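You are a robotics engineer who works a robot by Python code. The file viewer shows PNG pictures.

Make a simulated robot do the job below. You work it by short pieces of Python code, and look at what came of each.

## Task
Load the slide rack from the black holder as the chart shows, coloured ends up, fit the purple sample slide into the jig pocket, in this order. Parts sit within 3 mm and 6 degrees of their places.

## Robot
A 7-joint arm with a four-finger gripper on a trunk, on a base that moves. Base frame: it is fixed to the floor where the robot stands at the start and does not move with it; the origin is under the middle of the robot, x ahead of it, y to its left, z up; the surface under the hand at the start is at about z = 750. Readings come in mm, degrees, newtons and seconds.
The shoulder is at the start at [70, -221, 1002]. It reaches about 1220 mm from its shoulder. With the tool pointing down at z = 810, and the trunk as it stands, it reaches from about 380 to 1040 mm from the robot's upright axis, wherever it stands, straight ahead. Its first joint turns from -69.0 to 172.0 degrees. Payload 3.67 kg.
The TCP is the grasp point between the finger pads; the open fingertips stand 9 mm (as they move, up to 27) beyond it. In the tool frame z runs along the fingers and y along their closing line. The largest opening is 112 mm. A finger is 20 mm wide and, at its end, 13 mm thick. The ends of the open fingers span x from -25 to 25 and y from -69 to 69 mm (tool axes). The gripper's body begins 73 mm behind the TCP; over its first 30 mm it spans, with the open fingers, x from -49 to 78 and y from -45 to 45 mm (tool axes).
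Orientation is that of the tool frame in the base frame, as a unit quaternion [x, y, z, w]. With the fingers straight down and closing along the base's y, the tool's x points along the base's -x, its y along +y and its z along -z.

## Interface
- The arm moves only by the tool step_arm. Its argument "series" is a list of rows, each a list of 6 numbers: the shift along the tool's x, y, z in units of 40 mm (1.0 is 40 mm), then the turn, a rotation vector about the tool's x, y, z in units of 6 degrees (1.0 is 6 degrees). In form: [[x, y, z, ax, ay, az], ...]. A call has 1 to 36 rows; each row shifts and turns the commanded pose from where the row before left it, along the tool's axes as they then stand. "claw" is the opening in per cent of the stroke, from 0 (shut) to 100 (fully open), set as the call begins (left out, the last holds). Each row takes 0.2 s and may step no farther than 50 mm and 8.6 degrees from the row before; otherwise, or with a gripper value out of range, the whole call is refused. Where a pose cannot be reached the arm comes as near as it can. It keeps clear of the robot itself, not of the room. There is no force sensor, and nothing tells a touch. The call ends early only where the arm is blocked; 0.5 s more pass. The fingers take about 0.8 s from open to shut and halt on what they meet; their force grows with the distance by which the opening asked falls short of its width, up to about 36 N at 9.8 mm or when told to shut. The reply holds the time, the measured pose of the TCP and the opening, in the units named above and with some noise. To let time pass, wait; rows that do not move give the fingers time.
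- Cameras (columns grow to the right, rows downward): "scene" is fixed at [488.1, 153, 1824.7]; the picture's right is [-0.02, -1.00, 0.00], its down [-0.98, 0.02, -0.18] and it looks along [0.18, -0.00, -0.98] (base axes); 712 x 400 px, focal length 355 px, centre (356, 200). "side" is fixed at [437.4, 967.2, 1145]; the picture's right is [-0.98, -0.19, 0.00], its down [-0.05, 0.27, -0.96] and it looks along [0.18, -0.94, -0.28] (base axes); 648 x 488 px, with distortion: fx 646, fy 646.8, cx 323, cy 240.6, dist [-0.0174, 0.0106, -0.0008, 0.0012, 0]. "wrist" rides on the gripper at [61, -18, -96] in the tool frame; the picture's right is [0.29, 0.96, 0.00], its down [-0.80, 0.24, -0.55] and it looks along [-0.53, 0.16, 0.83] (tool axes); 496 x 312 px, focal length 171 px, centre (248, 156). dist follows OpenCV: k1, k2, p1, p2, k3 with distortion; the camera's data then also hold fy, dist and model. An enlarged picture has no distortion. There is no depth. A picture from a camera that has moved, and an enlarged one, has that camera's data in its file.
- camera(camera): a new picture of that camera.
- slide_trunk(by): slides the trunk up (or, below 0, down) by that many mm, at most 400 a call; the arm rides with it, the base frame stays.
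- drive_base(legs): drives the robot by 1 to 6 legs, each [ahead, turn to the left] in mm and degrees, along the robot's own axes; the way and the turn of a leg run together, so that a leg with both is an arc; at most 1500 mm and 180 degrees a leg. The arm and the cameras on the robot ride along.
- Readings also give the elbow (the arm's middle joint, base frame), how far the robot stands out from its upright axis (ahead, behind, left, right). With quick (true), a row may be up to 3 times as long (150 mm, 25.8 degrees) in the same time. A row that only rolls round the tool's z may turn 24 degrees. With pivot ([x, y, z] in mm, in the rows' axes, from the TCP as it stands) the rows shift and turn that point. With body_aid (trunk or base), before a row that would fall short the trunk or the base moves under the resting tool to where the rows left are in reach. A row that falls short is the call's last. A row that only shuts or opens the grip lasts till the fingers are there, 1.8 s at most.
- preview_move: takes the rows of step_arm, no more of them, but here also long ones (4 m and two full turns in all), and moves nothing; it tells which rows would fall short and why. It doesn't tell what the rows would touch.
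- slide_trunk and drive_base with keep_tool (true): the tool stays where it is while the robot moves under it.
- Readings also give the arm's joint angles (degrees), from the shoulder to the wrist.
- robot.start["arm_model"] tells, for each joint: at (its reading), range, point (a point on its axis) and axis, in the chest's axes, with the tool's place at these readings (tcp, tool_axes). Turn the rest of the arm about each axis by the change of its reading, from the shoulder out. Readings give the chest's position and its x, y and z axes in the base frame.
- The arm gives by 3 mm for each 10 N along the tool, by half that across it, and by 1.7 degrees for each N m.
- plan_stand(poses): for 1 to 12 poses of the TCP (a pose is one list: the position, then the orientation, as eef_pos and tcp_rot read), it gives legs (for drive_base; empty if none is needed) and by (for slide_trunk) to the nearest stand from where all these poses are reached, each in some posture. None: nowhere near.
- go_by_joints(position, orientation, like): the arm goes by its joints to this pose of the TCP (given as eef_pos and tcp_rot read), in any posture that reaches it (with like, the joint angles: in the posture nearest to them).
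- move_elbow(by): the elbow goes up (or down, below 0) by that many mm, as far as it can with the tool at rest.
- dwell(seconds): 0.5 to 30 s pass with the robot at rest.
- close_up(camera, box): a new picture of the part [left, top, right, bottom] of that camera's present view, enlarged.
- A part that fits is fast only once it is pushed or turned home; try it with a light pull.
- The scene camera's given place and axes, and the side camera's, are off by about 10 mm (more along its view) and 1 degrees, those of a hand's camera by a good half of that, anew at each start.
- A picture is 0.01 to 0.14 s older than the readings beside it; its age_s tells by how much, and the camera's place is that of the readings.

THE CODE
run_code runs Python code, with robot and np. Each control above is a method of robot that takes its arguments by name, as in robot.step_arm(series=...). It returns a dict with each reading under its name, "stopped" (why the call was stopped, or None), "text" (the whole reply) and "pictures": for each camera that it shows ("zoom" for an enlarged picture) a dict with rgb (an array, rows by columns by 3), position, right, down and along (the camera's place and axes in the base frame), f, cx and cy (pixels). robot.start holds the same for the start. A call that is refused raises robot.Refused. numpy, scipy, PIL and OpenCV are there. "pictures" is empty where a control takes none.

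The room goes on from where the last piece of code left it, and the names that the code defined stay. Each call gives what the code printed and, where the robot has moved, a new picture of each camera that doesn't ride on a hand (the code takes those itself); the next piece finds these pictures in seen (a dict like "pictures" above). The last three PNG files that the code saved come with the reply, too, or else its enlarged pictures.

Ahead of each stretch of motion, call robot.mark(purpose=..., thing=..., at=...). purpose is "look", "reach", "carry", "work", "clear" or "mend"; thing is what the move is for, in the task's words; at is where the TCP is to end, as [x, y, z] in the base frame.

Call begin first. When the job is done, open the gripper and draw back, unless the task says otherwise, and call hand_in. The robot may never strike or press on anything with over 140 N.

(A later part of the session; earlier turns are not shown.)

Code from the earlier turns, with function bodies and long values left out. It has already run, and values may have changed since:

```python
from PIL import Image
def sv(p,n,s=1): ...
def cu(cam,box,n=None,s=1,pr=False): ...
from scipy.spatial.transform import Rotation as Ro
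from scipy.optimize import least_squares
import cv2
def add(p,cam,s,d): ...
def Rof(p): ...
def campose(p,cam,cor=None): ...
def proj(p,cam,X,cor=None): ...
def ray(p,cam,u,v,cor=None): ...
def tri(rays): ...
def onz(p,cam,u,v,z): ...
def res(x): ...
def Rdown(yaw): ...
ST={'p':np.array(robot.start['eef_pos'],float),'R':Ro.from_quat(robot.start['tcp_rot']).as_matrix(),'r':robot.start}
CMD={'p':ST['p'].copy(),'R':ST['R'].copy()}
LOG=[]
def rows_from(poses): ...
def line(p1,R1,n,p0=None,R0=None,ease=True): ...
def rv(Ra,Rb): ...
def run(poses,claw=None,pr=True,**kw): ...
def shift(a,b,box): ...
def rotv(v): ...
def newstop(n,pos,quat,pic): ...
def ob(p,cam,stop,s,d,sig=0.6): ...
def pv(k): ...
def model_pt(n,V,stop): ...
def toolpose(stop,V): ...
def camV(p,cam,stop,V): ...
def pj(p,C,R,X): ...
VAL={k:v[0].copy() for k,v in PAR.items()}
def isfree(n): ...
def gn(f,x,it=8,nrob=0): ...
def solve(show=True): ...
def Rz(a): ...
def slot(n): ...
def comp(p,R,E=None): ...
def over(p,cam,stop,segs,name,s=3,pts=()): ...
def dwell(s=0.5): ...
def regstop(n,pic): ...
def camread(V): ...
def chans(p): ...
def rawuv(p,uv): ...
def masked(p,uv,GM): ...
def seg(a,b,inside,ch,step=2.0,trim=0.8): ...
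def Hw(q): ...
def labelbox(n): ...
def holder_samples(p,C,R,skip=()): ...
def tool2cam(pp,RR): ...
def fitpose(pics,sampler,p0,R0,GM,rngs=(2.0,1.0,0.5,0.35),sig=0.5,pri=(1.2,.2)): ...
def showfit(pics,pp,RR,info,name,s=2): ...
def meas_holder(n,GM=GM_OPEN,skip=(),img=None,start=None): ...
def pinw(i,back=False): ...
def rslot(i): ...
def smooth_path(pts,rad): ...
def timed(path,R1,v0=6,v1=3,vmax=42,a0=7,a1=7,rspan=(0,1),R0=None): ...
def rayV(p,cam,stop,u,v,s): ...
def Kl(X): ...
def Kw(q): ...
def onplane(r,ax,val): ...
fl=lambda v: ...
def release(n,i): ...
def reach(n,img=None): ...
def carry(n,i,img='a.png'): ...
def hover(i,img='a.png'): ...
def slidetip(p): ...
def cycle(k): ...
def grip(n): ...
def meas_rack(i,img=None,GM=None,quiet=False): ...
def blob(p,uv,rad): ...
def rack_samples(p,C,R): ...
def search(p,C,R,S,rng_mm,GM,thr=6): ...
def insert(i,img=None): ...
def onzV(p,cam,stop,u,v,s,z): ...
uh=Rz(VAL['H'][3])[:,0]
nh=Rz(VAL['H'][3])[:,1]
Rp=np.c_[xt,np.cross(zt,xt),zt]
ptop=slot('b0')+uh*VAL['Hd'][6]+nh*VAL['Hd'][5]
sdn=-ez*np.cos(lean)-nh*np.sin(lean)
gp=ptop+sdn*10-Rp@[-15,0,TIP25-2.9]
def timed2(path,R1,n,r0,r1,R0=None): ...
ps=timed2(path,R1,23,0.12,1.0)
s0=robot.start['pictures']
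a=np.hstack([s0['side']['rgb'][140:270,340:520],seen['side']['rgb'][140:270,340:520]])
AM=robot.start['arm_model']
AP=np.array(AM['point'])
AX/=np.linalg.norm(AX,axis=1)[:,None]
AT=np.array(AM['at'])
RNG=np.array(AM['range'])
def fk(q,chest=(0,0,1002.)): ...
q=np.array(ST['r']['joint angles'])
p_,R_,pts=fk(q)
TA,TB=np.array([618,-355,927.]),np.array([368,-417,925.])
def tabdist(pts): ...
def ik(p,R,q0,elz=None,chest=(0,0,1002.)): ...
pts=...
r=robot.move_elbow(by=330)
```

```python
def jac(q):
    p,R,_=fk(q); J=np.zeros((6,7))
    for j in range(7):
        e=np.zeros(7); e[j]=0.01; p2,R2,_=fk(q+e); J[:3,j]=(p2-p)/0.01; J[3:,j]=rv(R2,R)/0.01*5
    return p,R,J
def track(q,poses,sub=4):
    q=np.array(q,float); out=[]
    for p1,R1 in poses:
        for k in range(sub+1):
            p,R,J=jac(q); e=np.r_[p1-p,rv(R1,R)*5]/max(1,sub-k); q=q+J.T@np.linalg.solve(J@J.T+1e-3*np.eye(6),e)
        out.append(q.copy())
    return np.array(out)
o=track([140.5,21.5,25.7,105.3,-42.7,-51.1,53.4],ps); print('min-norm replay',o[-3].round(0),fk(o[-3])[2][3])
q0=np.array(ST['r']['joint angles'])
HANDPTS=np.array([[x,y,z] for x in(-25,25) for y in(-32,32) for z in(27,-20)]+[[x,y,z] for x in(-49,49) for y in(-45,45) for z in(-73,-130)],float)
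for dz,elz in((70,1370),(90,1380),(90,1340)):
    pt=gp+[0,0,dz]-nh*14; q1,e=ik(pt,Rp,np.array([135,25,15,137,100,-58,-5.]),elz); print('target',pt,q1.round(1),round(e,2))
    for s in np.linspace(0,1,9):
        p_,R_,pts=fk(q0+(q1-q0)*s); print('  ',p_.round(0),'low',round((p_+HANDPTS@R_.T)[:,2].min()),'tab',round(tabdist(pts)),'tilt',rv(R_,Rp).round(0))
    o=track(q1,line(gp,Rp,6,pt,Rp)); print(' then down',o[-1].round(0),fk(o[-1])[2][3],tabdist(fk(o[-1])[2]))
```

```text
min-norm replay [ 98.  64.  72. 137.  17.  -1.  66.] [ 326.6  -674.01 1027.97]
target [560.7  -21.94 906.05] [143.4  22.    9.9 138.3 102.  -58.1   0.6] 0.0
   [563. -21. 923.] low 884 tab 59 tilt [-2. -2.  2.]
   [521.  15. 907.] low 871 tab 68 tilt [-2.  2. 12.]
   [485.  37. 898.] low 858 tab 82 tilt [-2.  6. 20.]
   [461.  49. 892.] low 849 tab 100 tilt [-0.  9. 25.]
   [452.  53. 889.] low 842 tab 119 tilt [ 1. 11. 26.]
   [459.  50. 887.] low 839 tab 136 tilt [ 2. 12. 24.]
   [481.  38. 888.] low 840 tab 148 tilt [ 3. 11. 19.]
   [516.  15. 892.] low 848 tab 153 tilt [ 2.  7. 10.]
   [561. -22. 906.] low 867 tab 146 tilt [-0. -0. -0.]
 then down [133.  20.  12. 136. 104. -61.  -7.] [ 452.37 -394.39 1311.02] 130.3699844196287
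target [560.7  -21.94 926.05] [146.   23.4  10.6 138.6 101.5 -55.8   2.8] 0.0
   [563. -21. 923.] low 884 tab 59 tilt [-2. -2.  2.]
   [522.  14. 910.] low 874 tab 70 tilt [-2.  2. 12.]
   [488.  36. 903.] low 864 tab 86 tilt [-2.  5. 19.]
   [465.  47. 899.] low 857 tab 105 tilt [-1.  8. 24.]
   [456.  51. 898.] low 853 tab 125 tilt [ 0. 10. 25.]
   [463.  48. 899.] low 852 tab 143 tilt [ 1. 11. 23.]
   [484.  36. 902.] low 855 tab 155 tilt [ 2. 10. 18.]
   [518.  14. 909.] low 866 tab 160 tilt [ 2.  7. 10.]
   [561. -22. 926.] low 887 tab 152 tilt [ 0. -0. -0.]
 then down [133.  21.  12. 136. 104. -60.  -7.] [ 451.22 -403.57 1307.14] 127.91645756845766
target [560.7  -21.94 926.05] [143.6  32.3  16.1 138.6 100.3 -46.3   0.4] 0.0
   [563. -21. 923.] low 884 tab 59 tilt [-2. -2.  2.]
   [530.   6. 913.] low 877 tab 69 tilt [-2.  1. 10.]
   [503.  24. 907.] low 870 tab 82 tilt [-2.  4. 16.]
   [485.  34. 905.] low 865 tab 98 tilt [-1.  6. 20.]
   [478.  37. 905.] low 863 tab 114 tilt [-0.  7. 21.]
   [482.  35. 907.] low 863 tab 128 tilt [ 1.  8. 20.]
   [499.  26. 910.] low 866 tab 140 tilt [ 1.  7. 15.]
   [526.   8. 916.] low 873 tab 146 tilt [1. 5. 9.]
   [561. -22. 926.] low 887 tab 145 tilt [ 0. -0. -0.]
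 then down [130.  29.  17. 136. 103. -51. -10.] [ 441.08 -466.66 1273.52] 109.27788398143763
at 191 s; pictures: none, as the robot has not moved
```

```python
pt=gp+[0,0,90]-nh*14; q1,e=ik(pt,Rp,np.array([135,25,15,137,100,-58,-5.]),1380)
robot.mark(purpose='mend',thing='purple sample slide',at=fl(pt))
r=robot.go_by_joints(position=fl(pt),orientation=[float(v) for v in Ro.from_matrix(Rp).as_quat()],like=fl(q1)); print(r['text'])
ST['p']=np.array(r['eef_pos'],float); ST['R']=Ro.from_quat(r['tcp_rot']).as_matrix(); ST['r']=r
CMD['p']=np.array(fl(pt)); CMD['R']=Rp.copy()
print(ST['p']-CMD['p'],rv(ST['R'],CMD['R']),'tablet',tabdist(fk(np.array(r['joint angles']))[2]))
w=robot.camera(camera='wrist')['pictures']['wrist']; sv(w,'a.png',2); cu('scene',[392,148,478,196],'b.png',1.6);
```

```text
clock: 194.5
eef_pos: [560.3, -21.6, 925.6]
tcp_rot: [0.611, 0.439, 0.534, -0.385]
finger_gap: 37.9
joint angles: [145.4, 25.8, 12.2, 138.7, 101.5, -53.2, 1.9]
elbow: [369.6, -440.7, 1370.9]
trunk travel left (down, up): [-450.0, 390.0]
robot x, y, heading: [0.1, -3.4, 0.0]
stands out: [600.0, 280.0, 300.0, 525.0]
chest position: [0.1, -0.5, 1003.1]
chest axes: [[1.0, 0.0, -0.0001], [0.0, 1.0, 0.0003], [0.0001, -0.0003, 1.0]]
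[-0.4  0.3 -0.5] [0.1  0.06 0.13] tablet 152.14557940436956
at 194 s; pictures: scene, side, a.png, b.png
```

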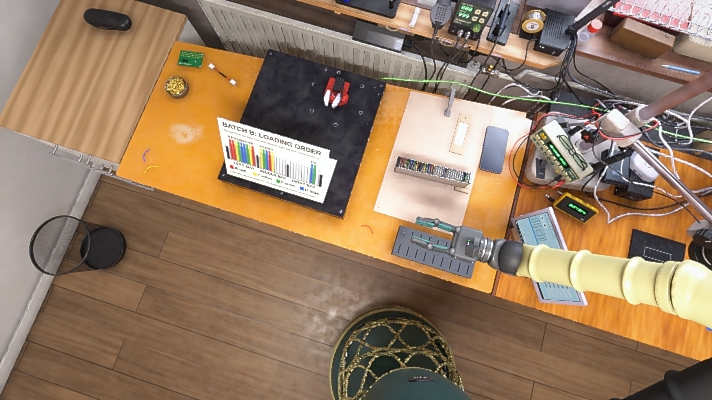

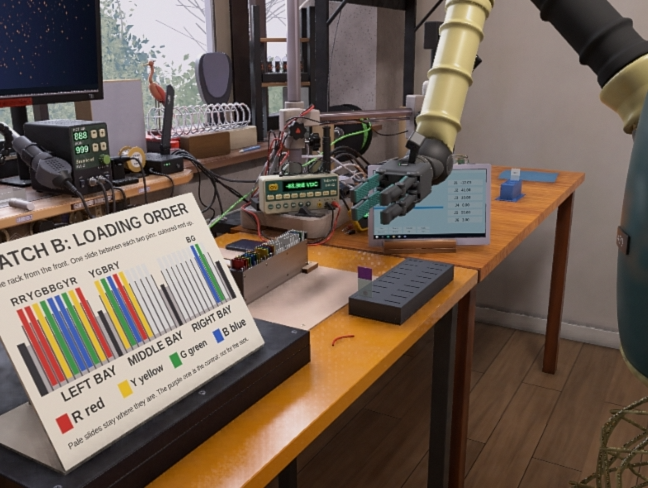

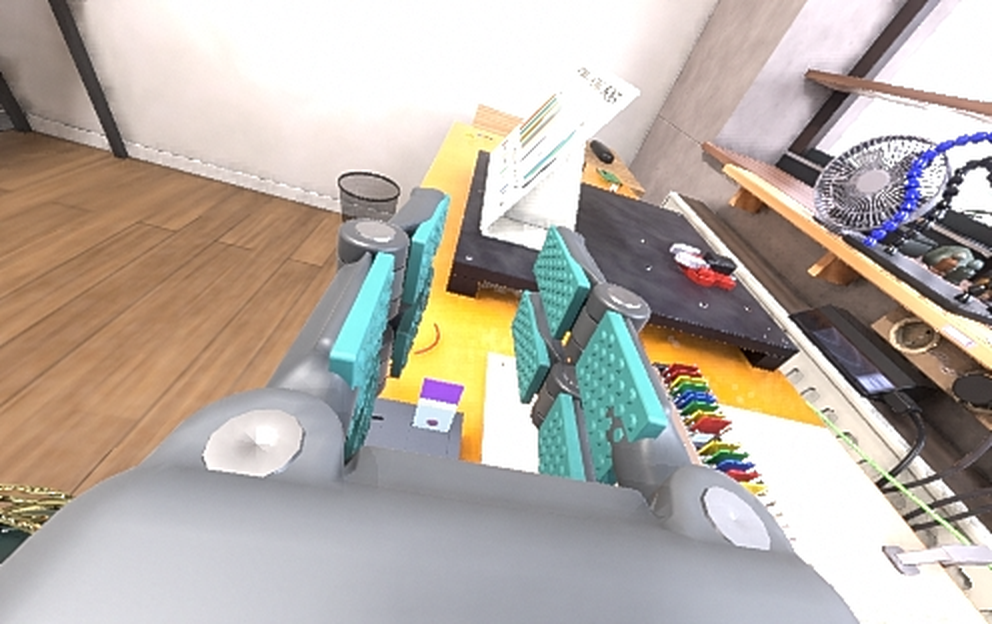

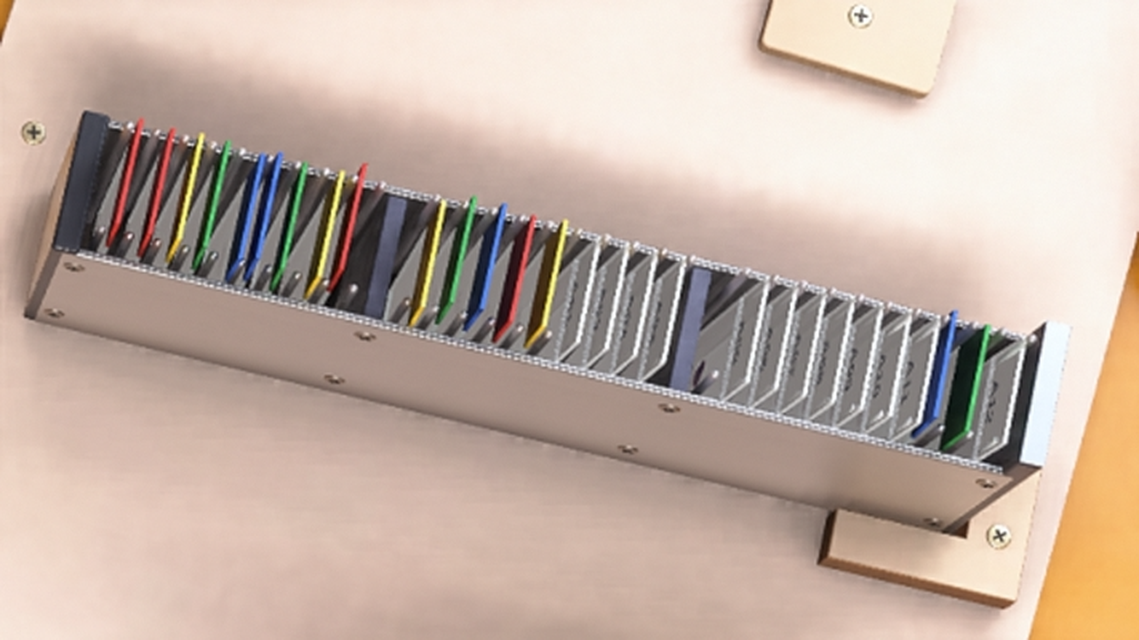

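```python
def purple_corners():
    return np.array([ptop+uh*sx*12.55+sdn*d-nh*0.55 for d,sx in((0,-1),(0,1),(20,1),(20,-1))])
pz=cu('wrist',[180,175,263,227]); C,R=tool2cam(ST['p'],ST['R']); over(pz,'wrist',(C,R),[],'a.png',2,list(purple_corners()))
m=(chans(pz)['P']>35); ys,xs=np.nonzero(m); cen=np.array([xs.mean()+.5,ys.mean()+.5]); ex=pj(pz,C,R,np.r_[purple_corners()]).mean(0); print('centroid off (mm)',(cen-ex)*np.linalg.norm(ptop-C)/pz['f'])
assert np.abs(cen-ex).max()*np.linalg.norm(ptop-C)/pz['f']<3
path=smooth_path([CMD['p'],gp-nh*12+[0,0,6],gp],[(45,10)])
ps=timed(path,Rp,v0=5,v1=2,vmax=22,a0=5,a1=3.5)
o=track(ST['r']['joint angles'],ps); print(len(ps),o[-1].round(0),min(tabdist(fk(q)[2]) for q in o))
robot.mark(purpose='reach',thing='purple sample slide',at=fl(gp))
r=run(ps+[ps[-1]]); print(r['joint angles'],r['elbow'])
P1w=cu('wrist',[195,95,305,215],'a.png',3); P1d=cu('side',[330,240,438,321],'b.png',2); P1s=cu('scene',[385,210,450,247],'c.png',1.5)
```

```text
centroid off (mm) [-0.73 -0.43]
9 [132.  24.  14. 136. 104. -57.  -8.] 120.45967376138061
t 196.7 pos [562.8  -8.3 836.6] err [-2.38  0.37  0.55] rot err [ 0.17  0.1  -0.03] gap 37.9 stopped None
[132.4, 23.7, 13.6, 135.9, 104.0, -57.5, -8.2] [451.5, -421.1, 1298.3]
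at 197 s; pictures: scene, side, a.png, b.png, c.png
```

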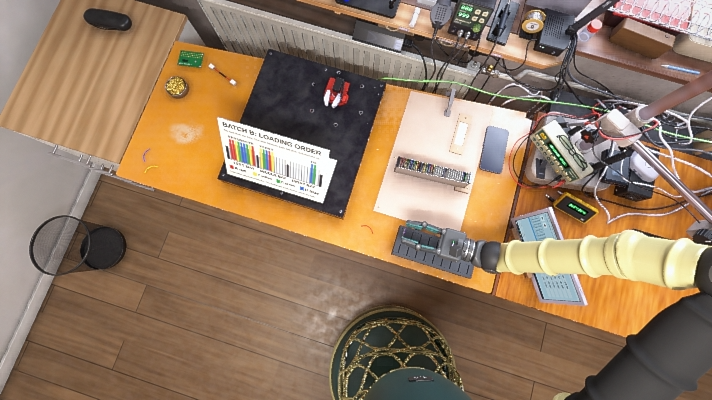

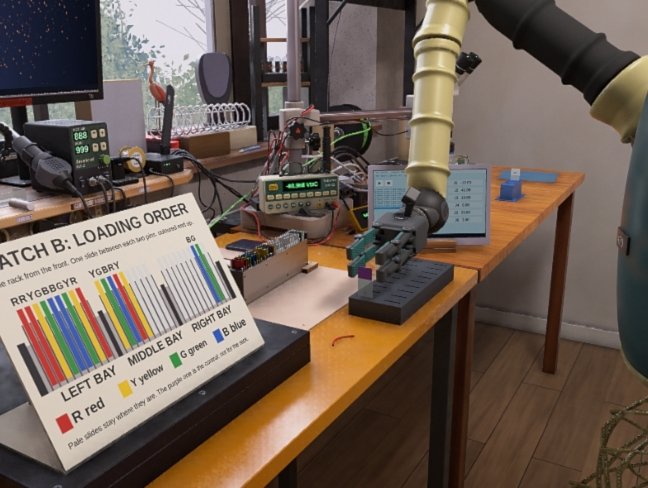

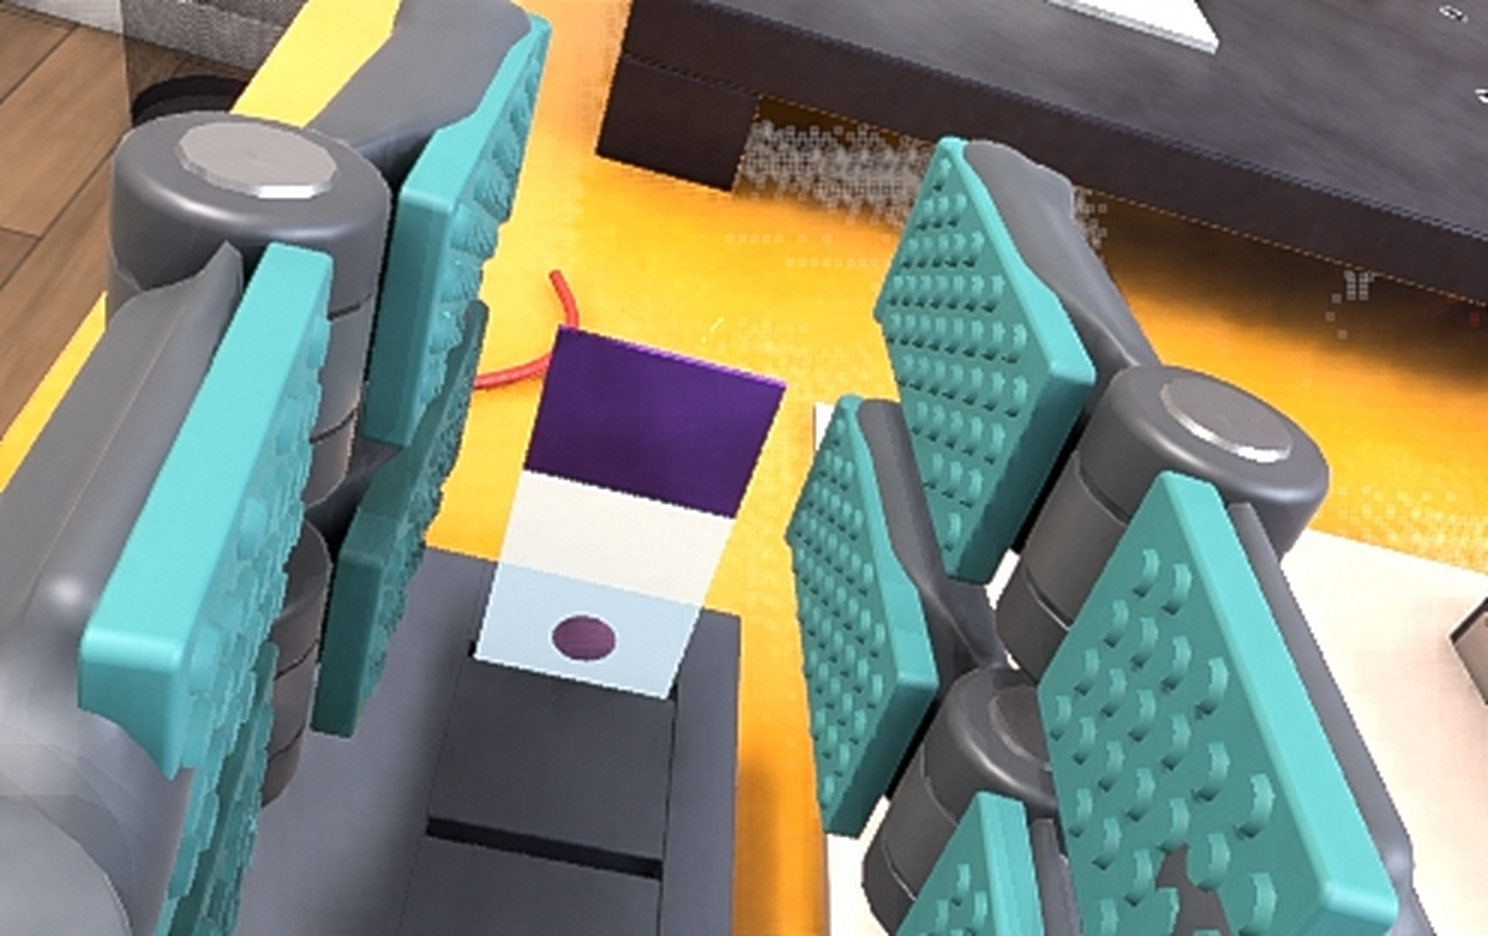

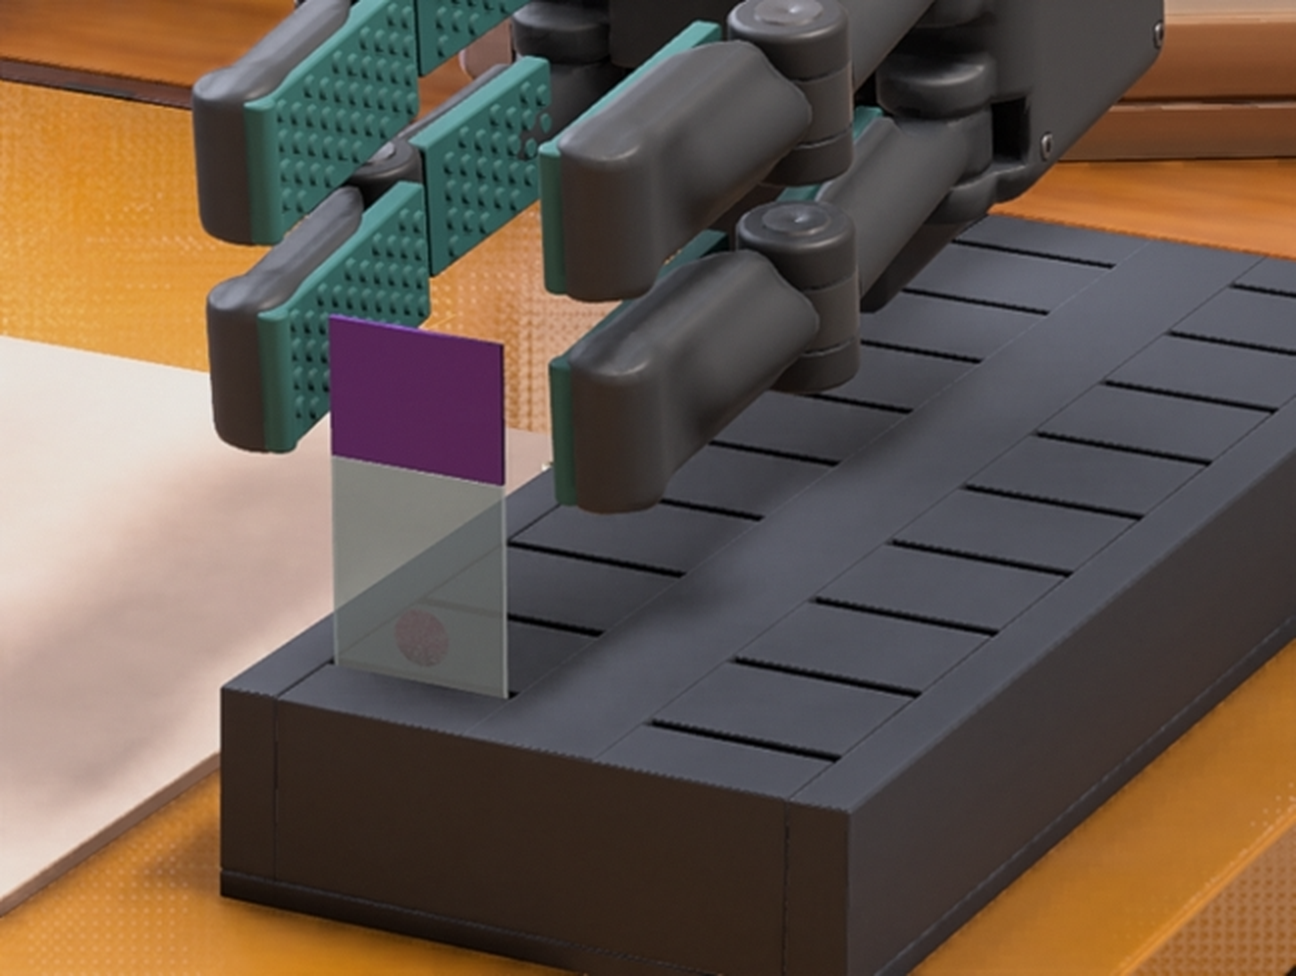

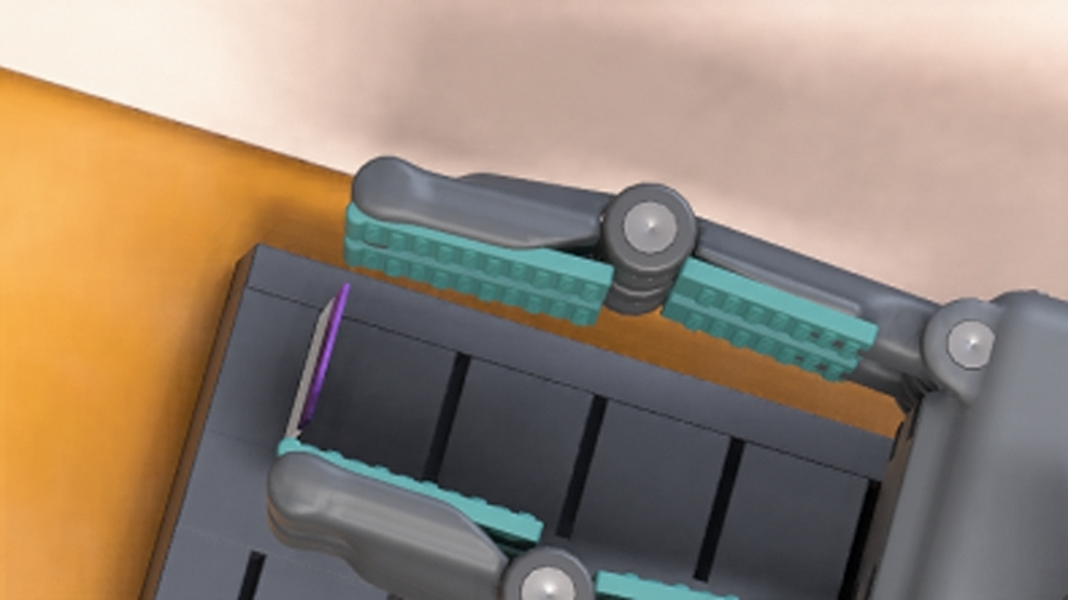

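```python
P1z=cu('wrist',[204,112,287,164],'a.png',3)
im=Image.fromarray(P1s['rgb']).crop((160,90,320,350)).resize((160*5,260*5),Image.BICUBIC); im.save('c.png')
im=Image.fromarray(P1d['rgb']).crop((90,20,350,270)).resize((260*5,250*5),Image.BICUBIC); im.save('b.png')
C,R=tool2cam(ST['p'],ST['R'])
def purple_samples(p,C,R):
    b=np.array([ptop+uh*sx*12.55+sdn*d+nh*sy*0.56 for d in(0,20) for sx in(-1,1) for sy in(-1,1)]); uv=pj(p,C,R,b).astype(np.float32); h=cv2.convexHull(uv,returnPoints=False).ravel(); S=[]
    for i in range(len(h)):
        a,c=b[h[i]],b[h[(i+1)%len(h)]]
        if np.linalg.norm(a-c)>5: S+=seg(a,c,b.mean(0),'dark',1.5,1.5)
    return S
def slot_samples(p,C,R):
    c=[model_pt('Hb1'+e,VAL,0) for e in('N-','N+','F+','F-')]; m=np.mean(c,0); S=[]
    for k in range(4): S+=seg(c[k],c[(k+1)%4],m,'dark',1.5,0.9)
    return S
for nm,pics,sm in(('label',[P1z],purple_samples),('label+slot',[P1z,P1w],lambda p,C,R:purple_samples(p,C,R)+slot_samples(p,C,R))):
    pp,RR,info=fitpose(pics,sm,ST['p'],ST['R'],None,rngs=(2.5,1.5,0.8,0.5,0.35),pri=(2,.05))
    print(nm,info['n'],info['med'],info['x'],'top',RR.T@(ptop-pp),'label end',RR.T@(ptop+20*sdn-pp),'true-cmd',pp-CMD['p'])
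```

```text
label 42 0.07 [ 0.92 -2.38 -0.19 -0.   -0.   -0.  ] top [-5.13  0.74 26.11] label end [-25.06   0.79  27.82] true-cmd [-1.46 -2.01  0.36]
label+slot 118 0.17 [ 0.95 -2.3   1.02  0.   -0.    0.  ] top [-6.34  0.74 26.18] label end [-26.27   0.79  27.89] true-cmd [-1.42 -1.93  1.57]
at 197 s; pictures: a.png, c.png, b.png
```

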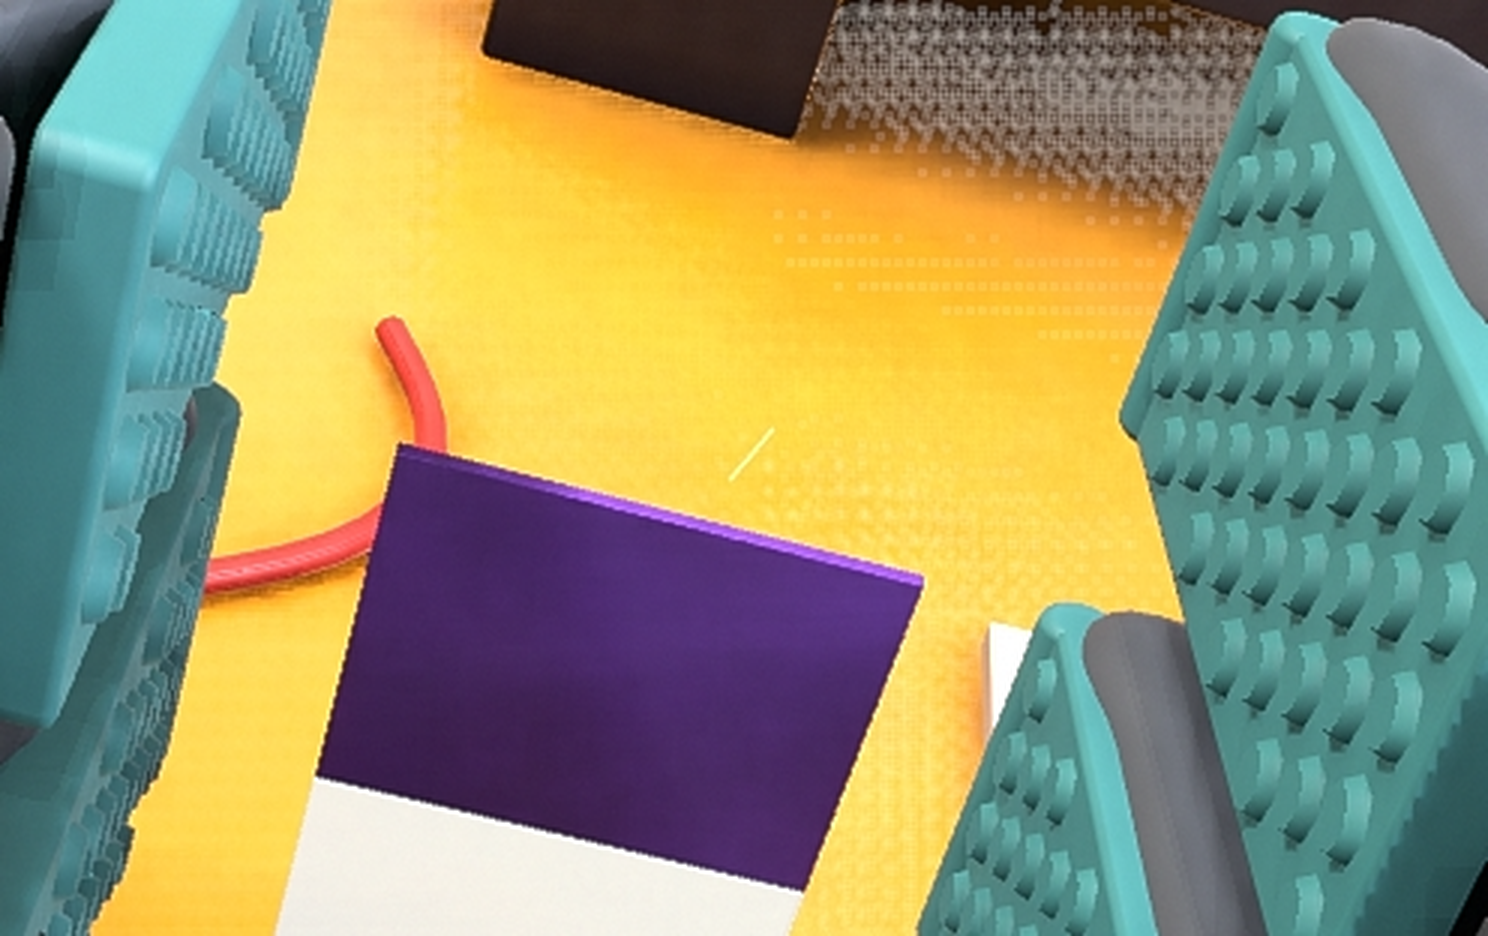

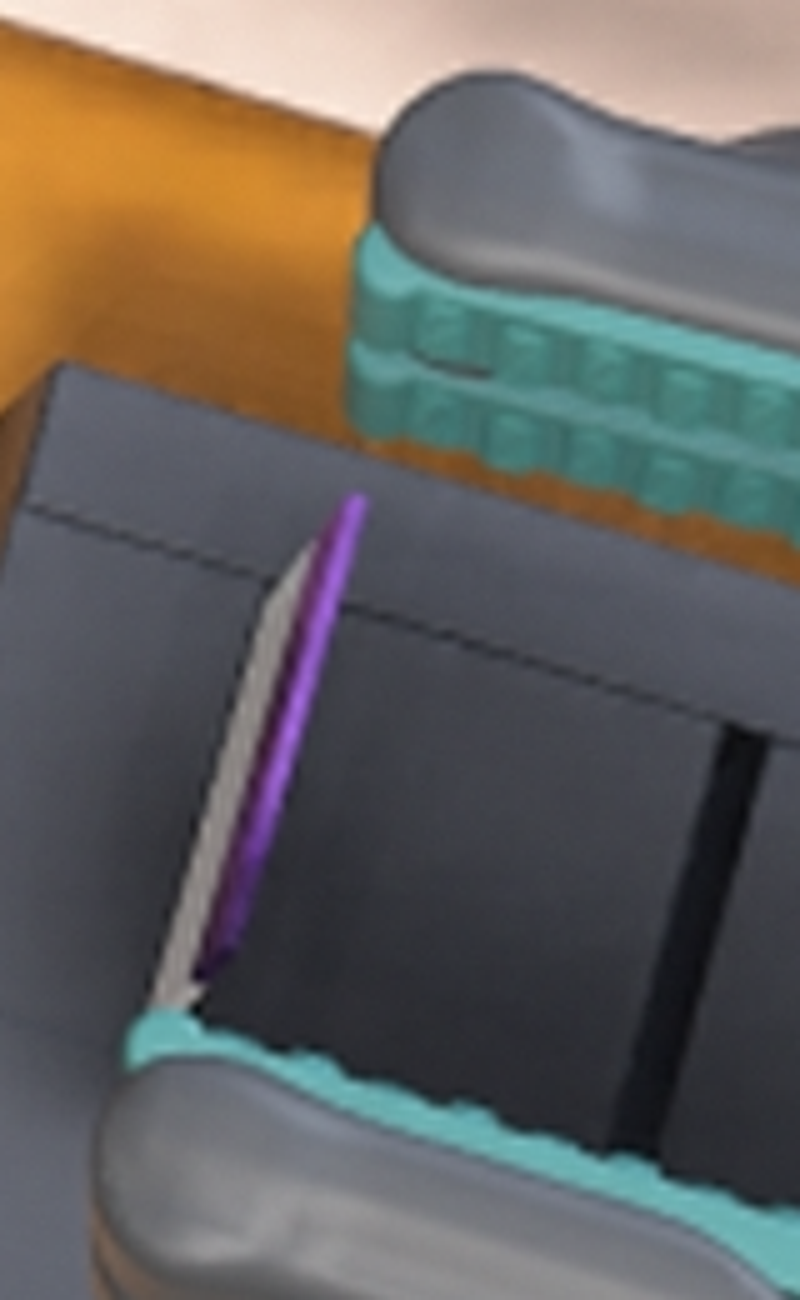

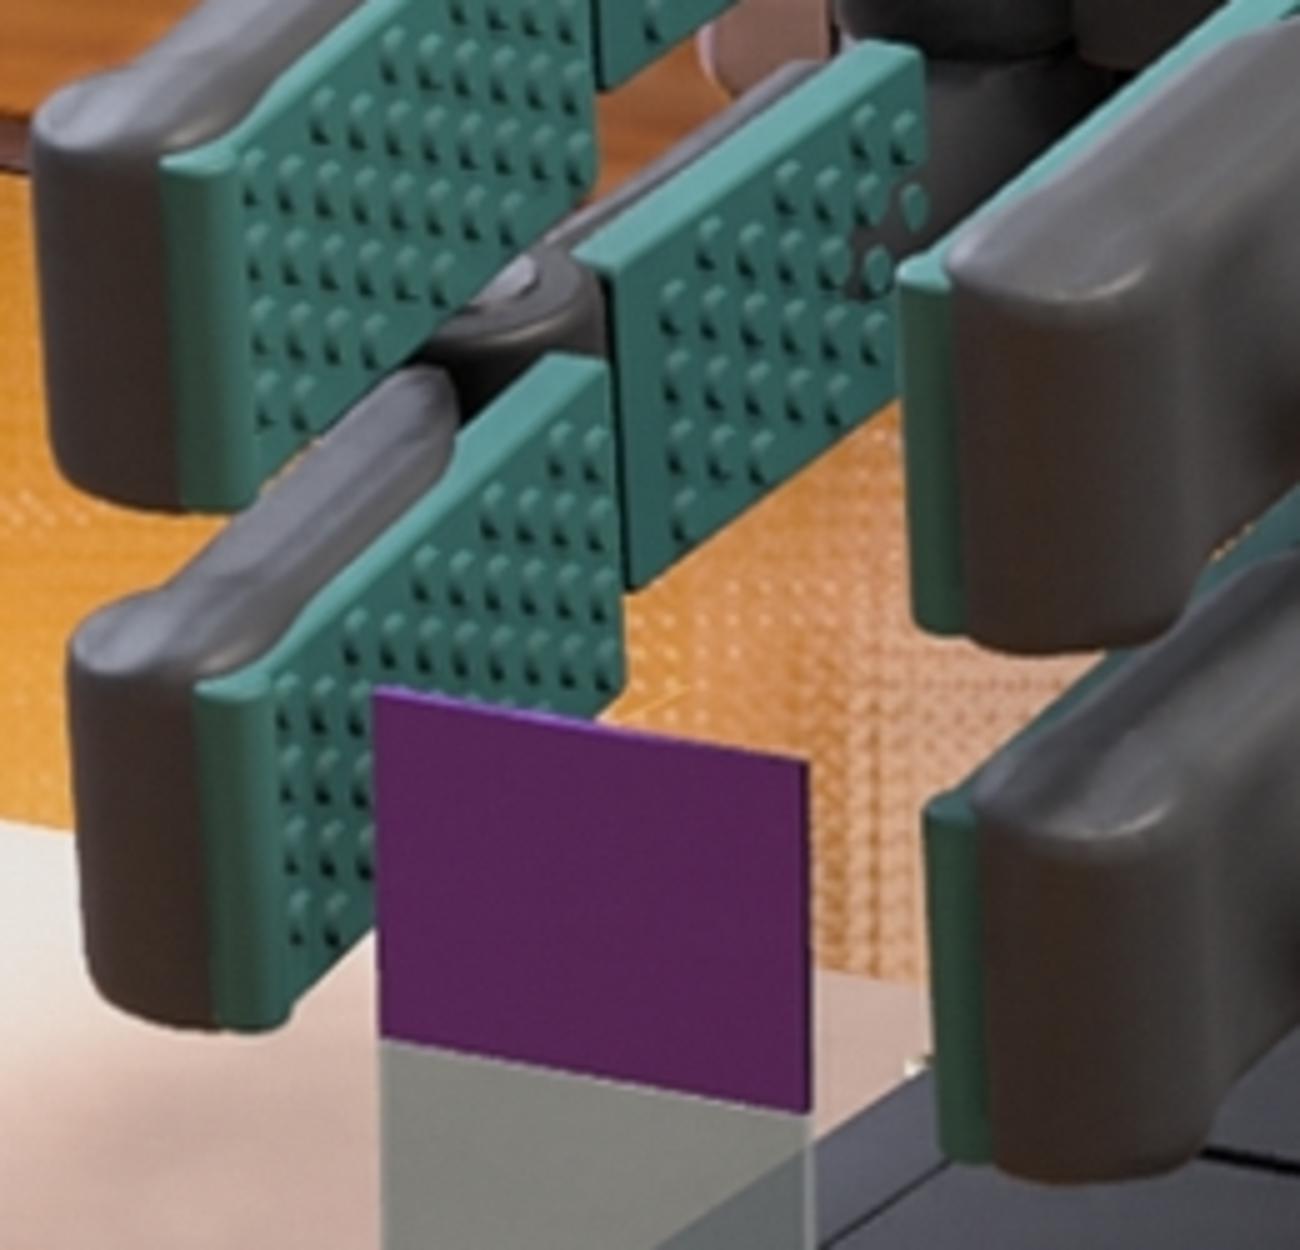

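```python
def meas_purple():
    z=cu('wrist',[204,112,287,164]); w=cu('wrist',[195,95,305,215])
    pp,RR,info=fitpose([z],purple_samples,CMD['p']+[-1.2,-1.5,0.5],ST['R'],None,rngs=(3,1.5,0.8,0.5,0.35),pri=(2,.05))
    print(info['n'],info['med'],'top',RR.T@(ptop-pp),'label end',RR.T@(ptop+20*sdn-pp),'true-cmd',pp-CMD['p'],'rot',rv(RR,Rp)); ST['tp'],ST['tR']=pp,RR
    return z
p1=CMD['p']+Rp@[-1.2,0.6,2.0]
r=run([(p1,Rp),(p1,Rp)])
z=meas_purple()
P2s=cu('scene',[385,210,450,247]); im=Image.fromarray(P2s['rgb']).crop((160,90,320,350)).resize((160*4,260*4),Image.BICUBIC); im.save('c.png')
P2d=cu('side',[330,240,438,321]); im=Image.fromarray(P2d['rgb']).crop((90,20,350,270)).resize((260*3,250*3),Image.BICUBIC); im.save('b.png')
```

```text
t 197.1 pos [566.4  -7.5 835.2] err [ 0.07 -0.36  0.6 ] rot err [0.1  0.06 0.13] gap 37.9 stopped None
42 0.05 top [-4.13 -0.21 23.66] label end [-24.06  -0.17  25.39] true-cmd [-0.92 -1.68  0.52] rot [0.1  0.07 0.13]
at 197 s; pictures: scene, side, c.png, b.png
```

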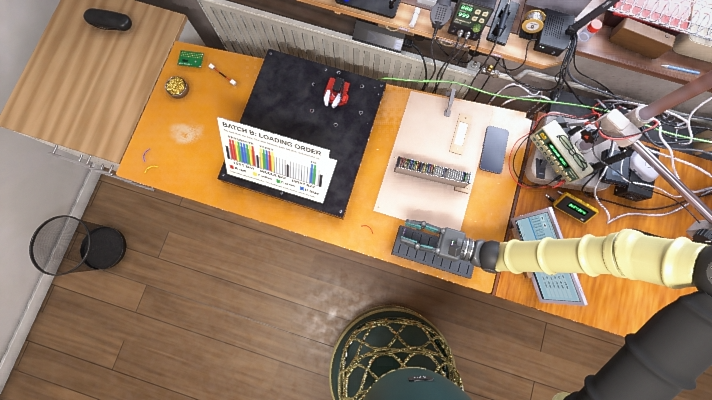

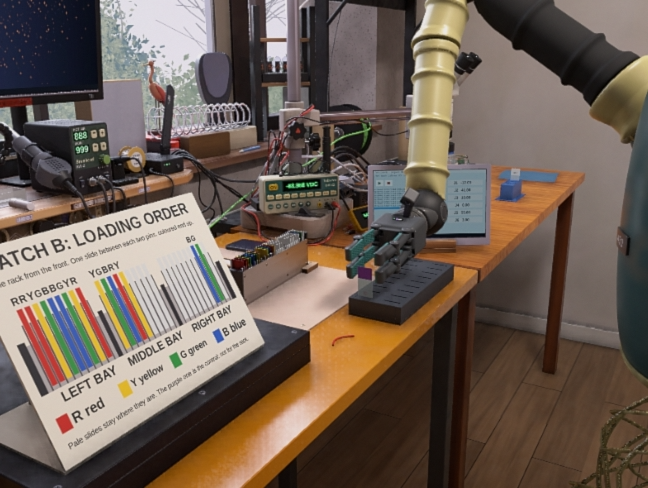

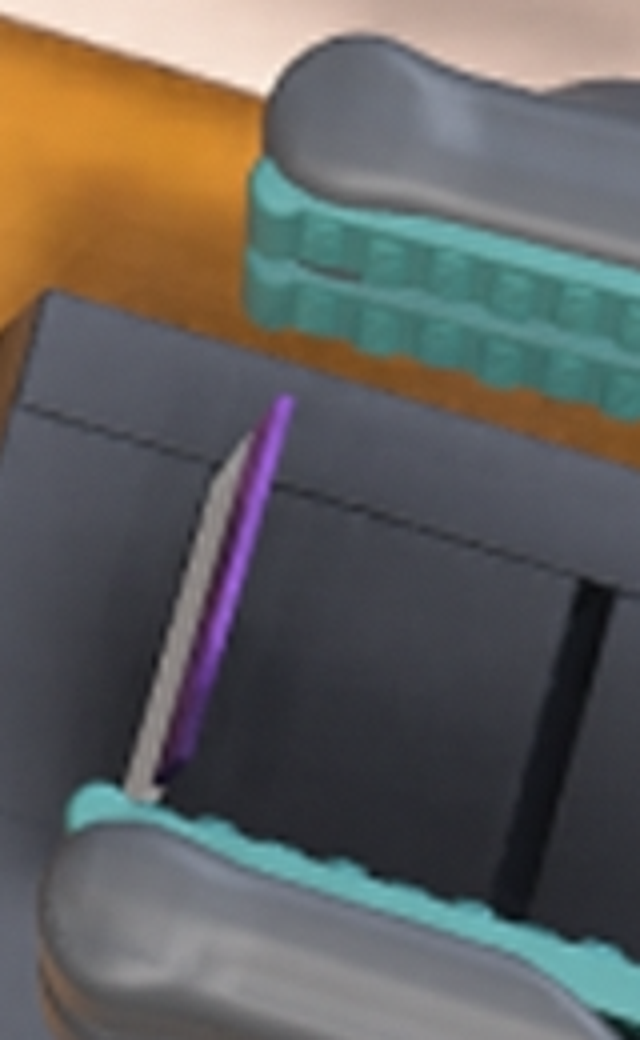

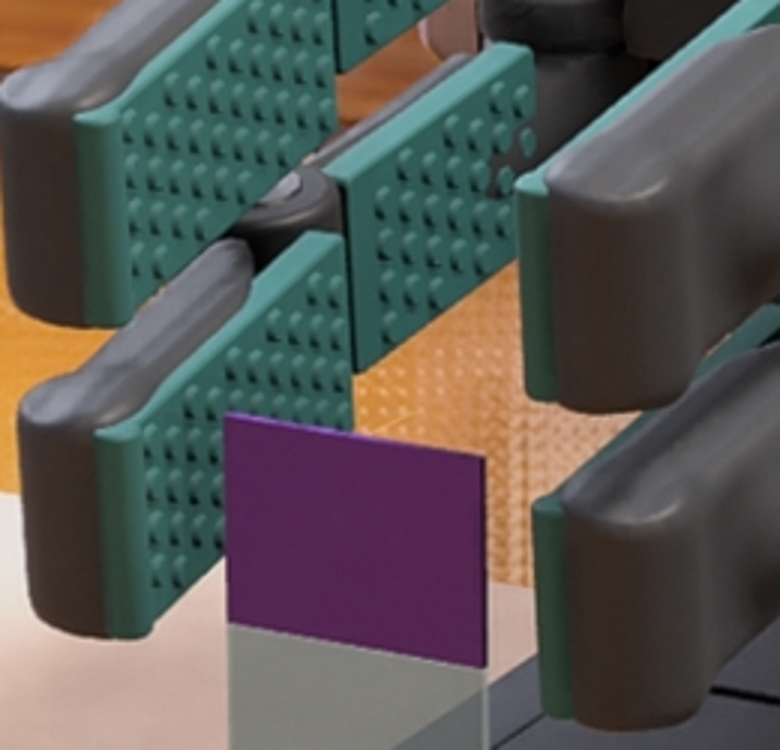

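```python
r=run([(CMD['p'],CMD['R'])]*2,claw=18.5)
P3w=cu('wrist',[195,95,305,215],'a.png',3); P3z=cu('wrist',[204,112,287,164],'c.png',2)
P3d=cu('side',[330,240,438,321],'b.png',1.5)
```

```text
t 197.9 pos [566.3  -7.9 835.2] err [-0.03 -0.76  0.6 ] rot err [0.1  0.06 0.13] gap 24.7 stopped None
at 198 s; pictures: scene, side, a.png, c.png, b.png
```

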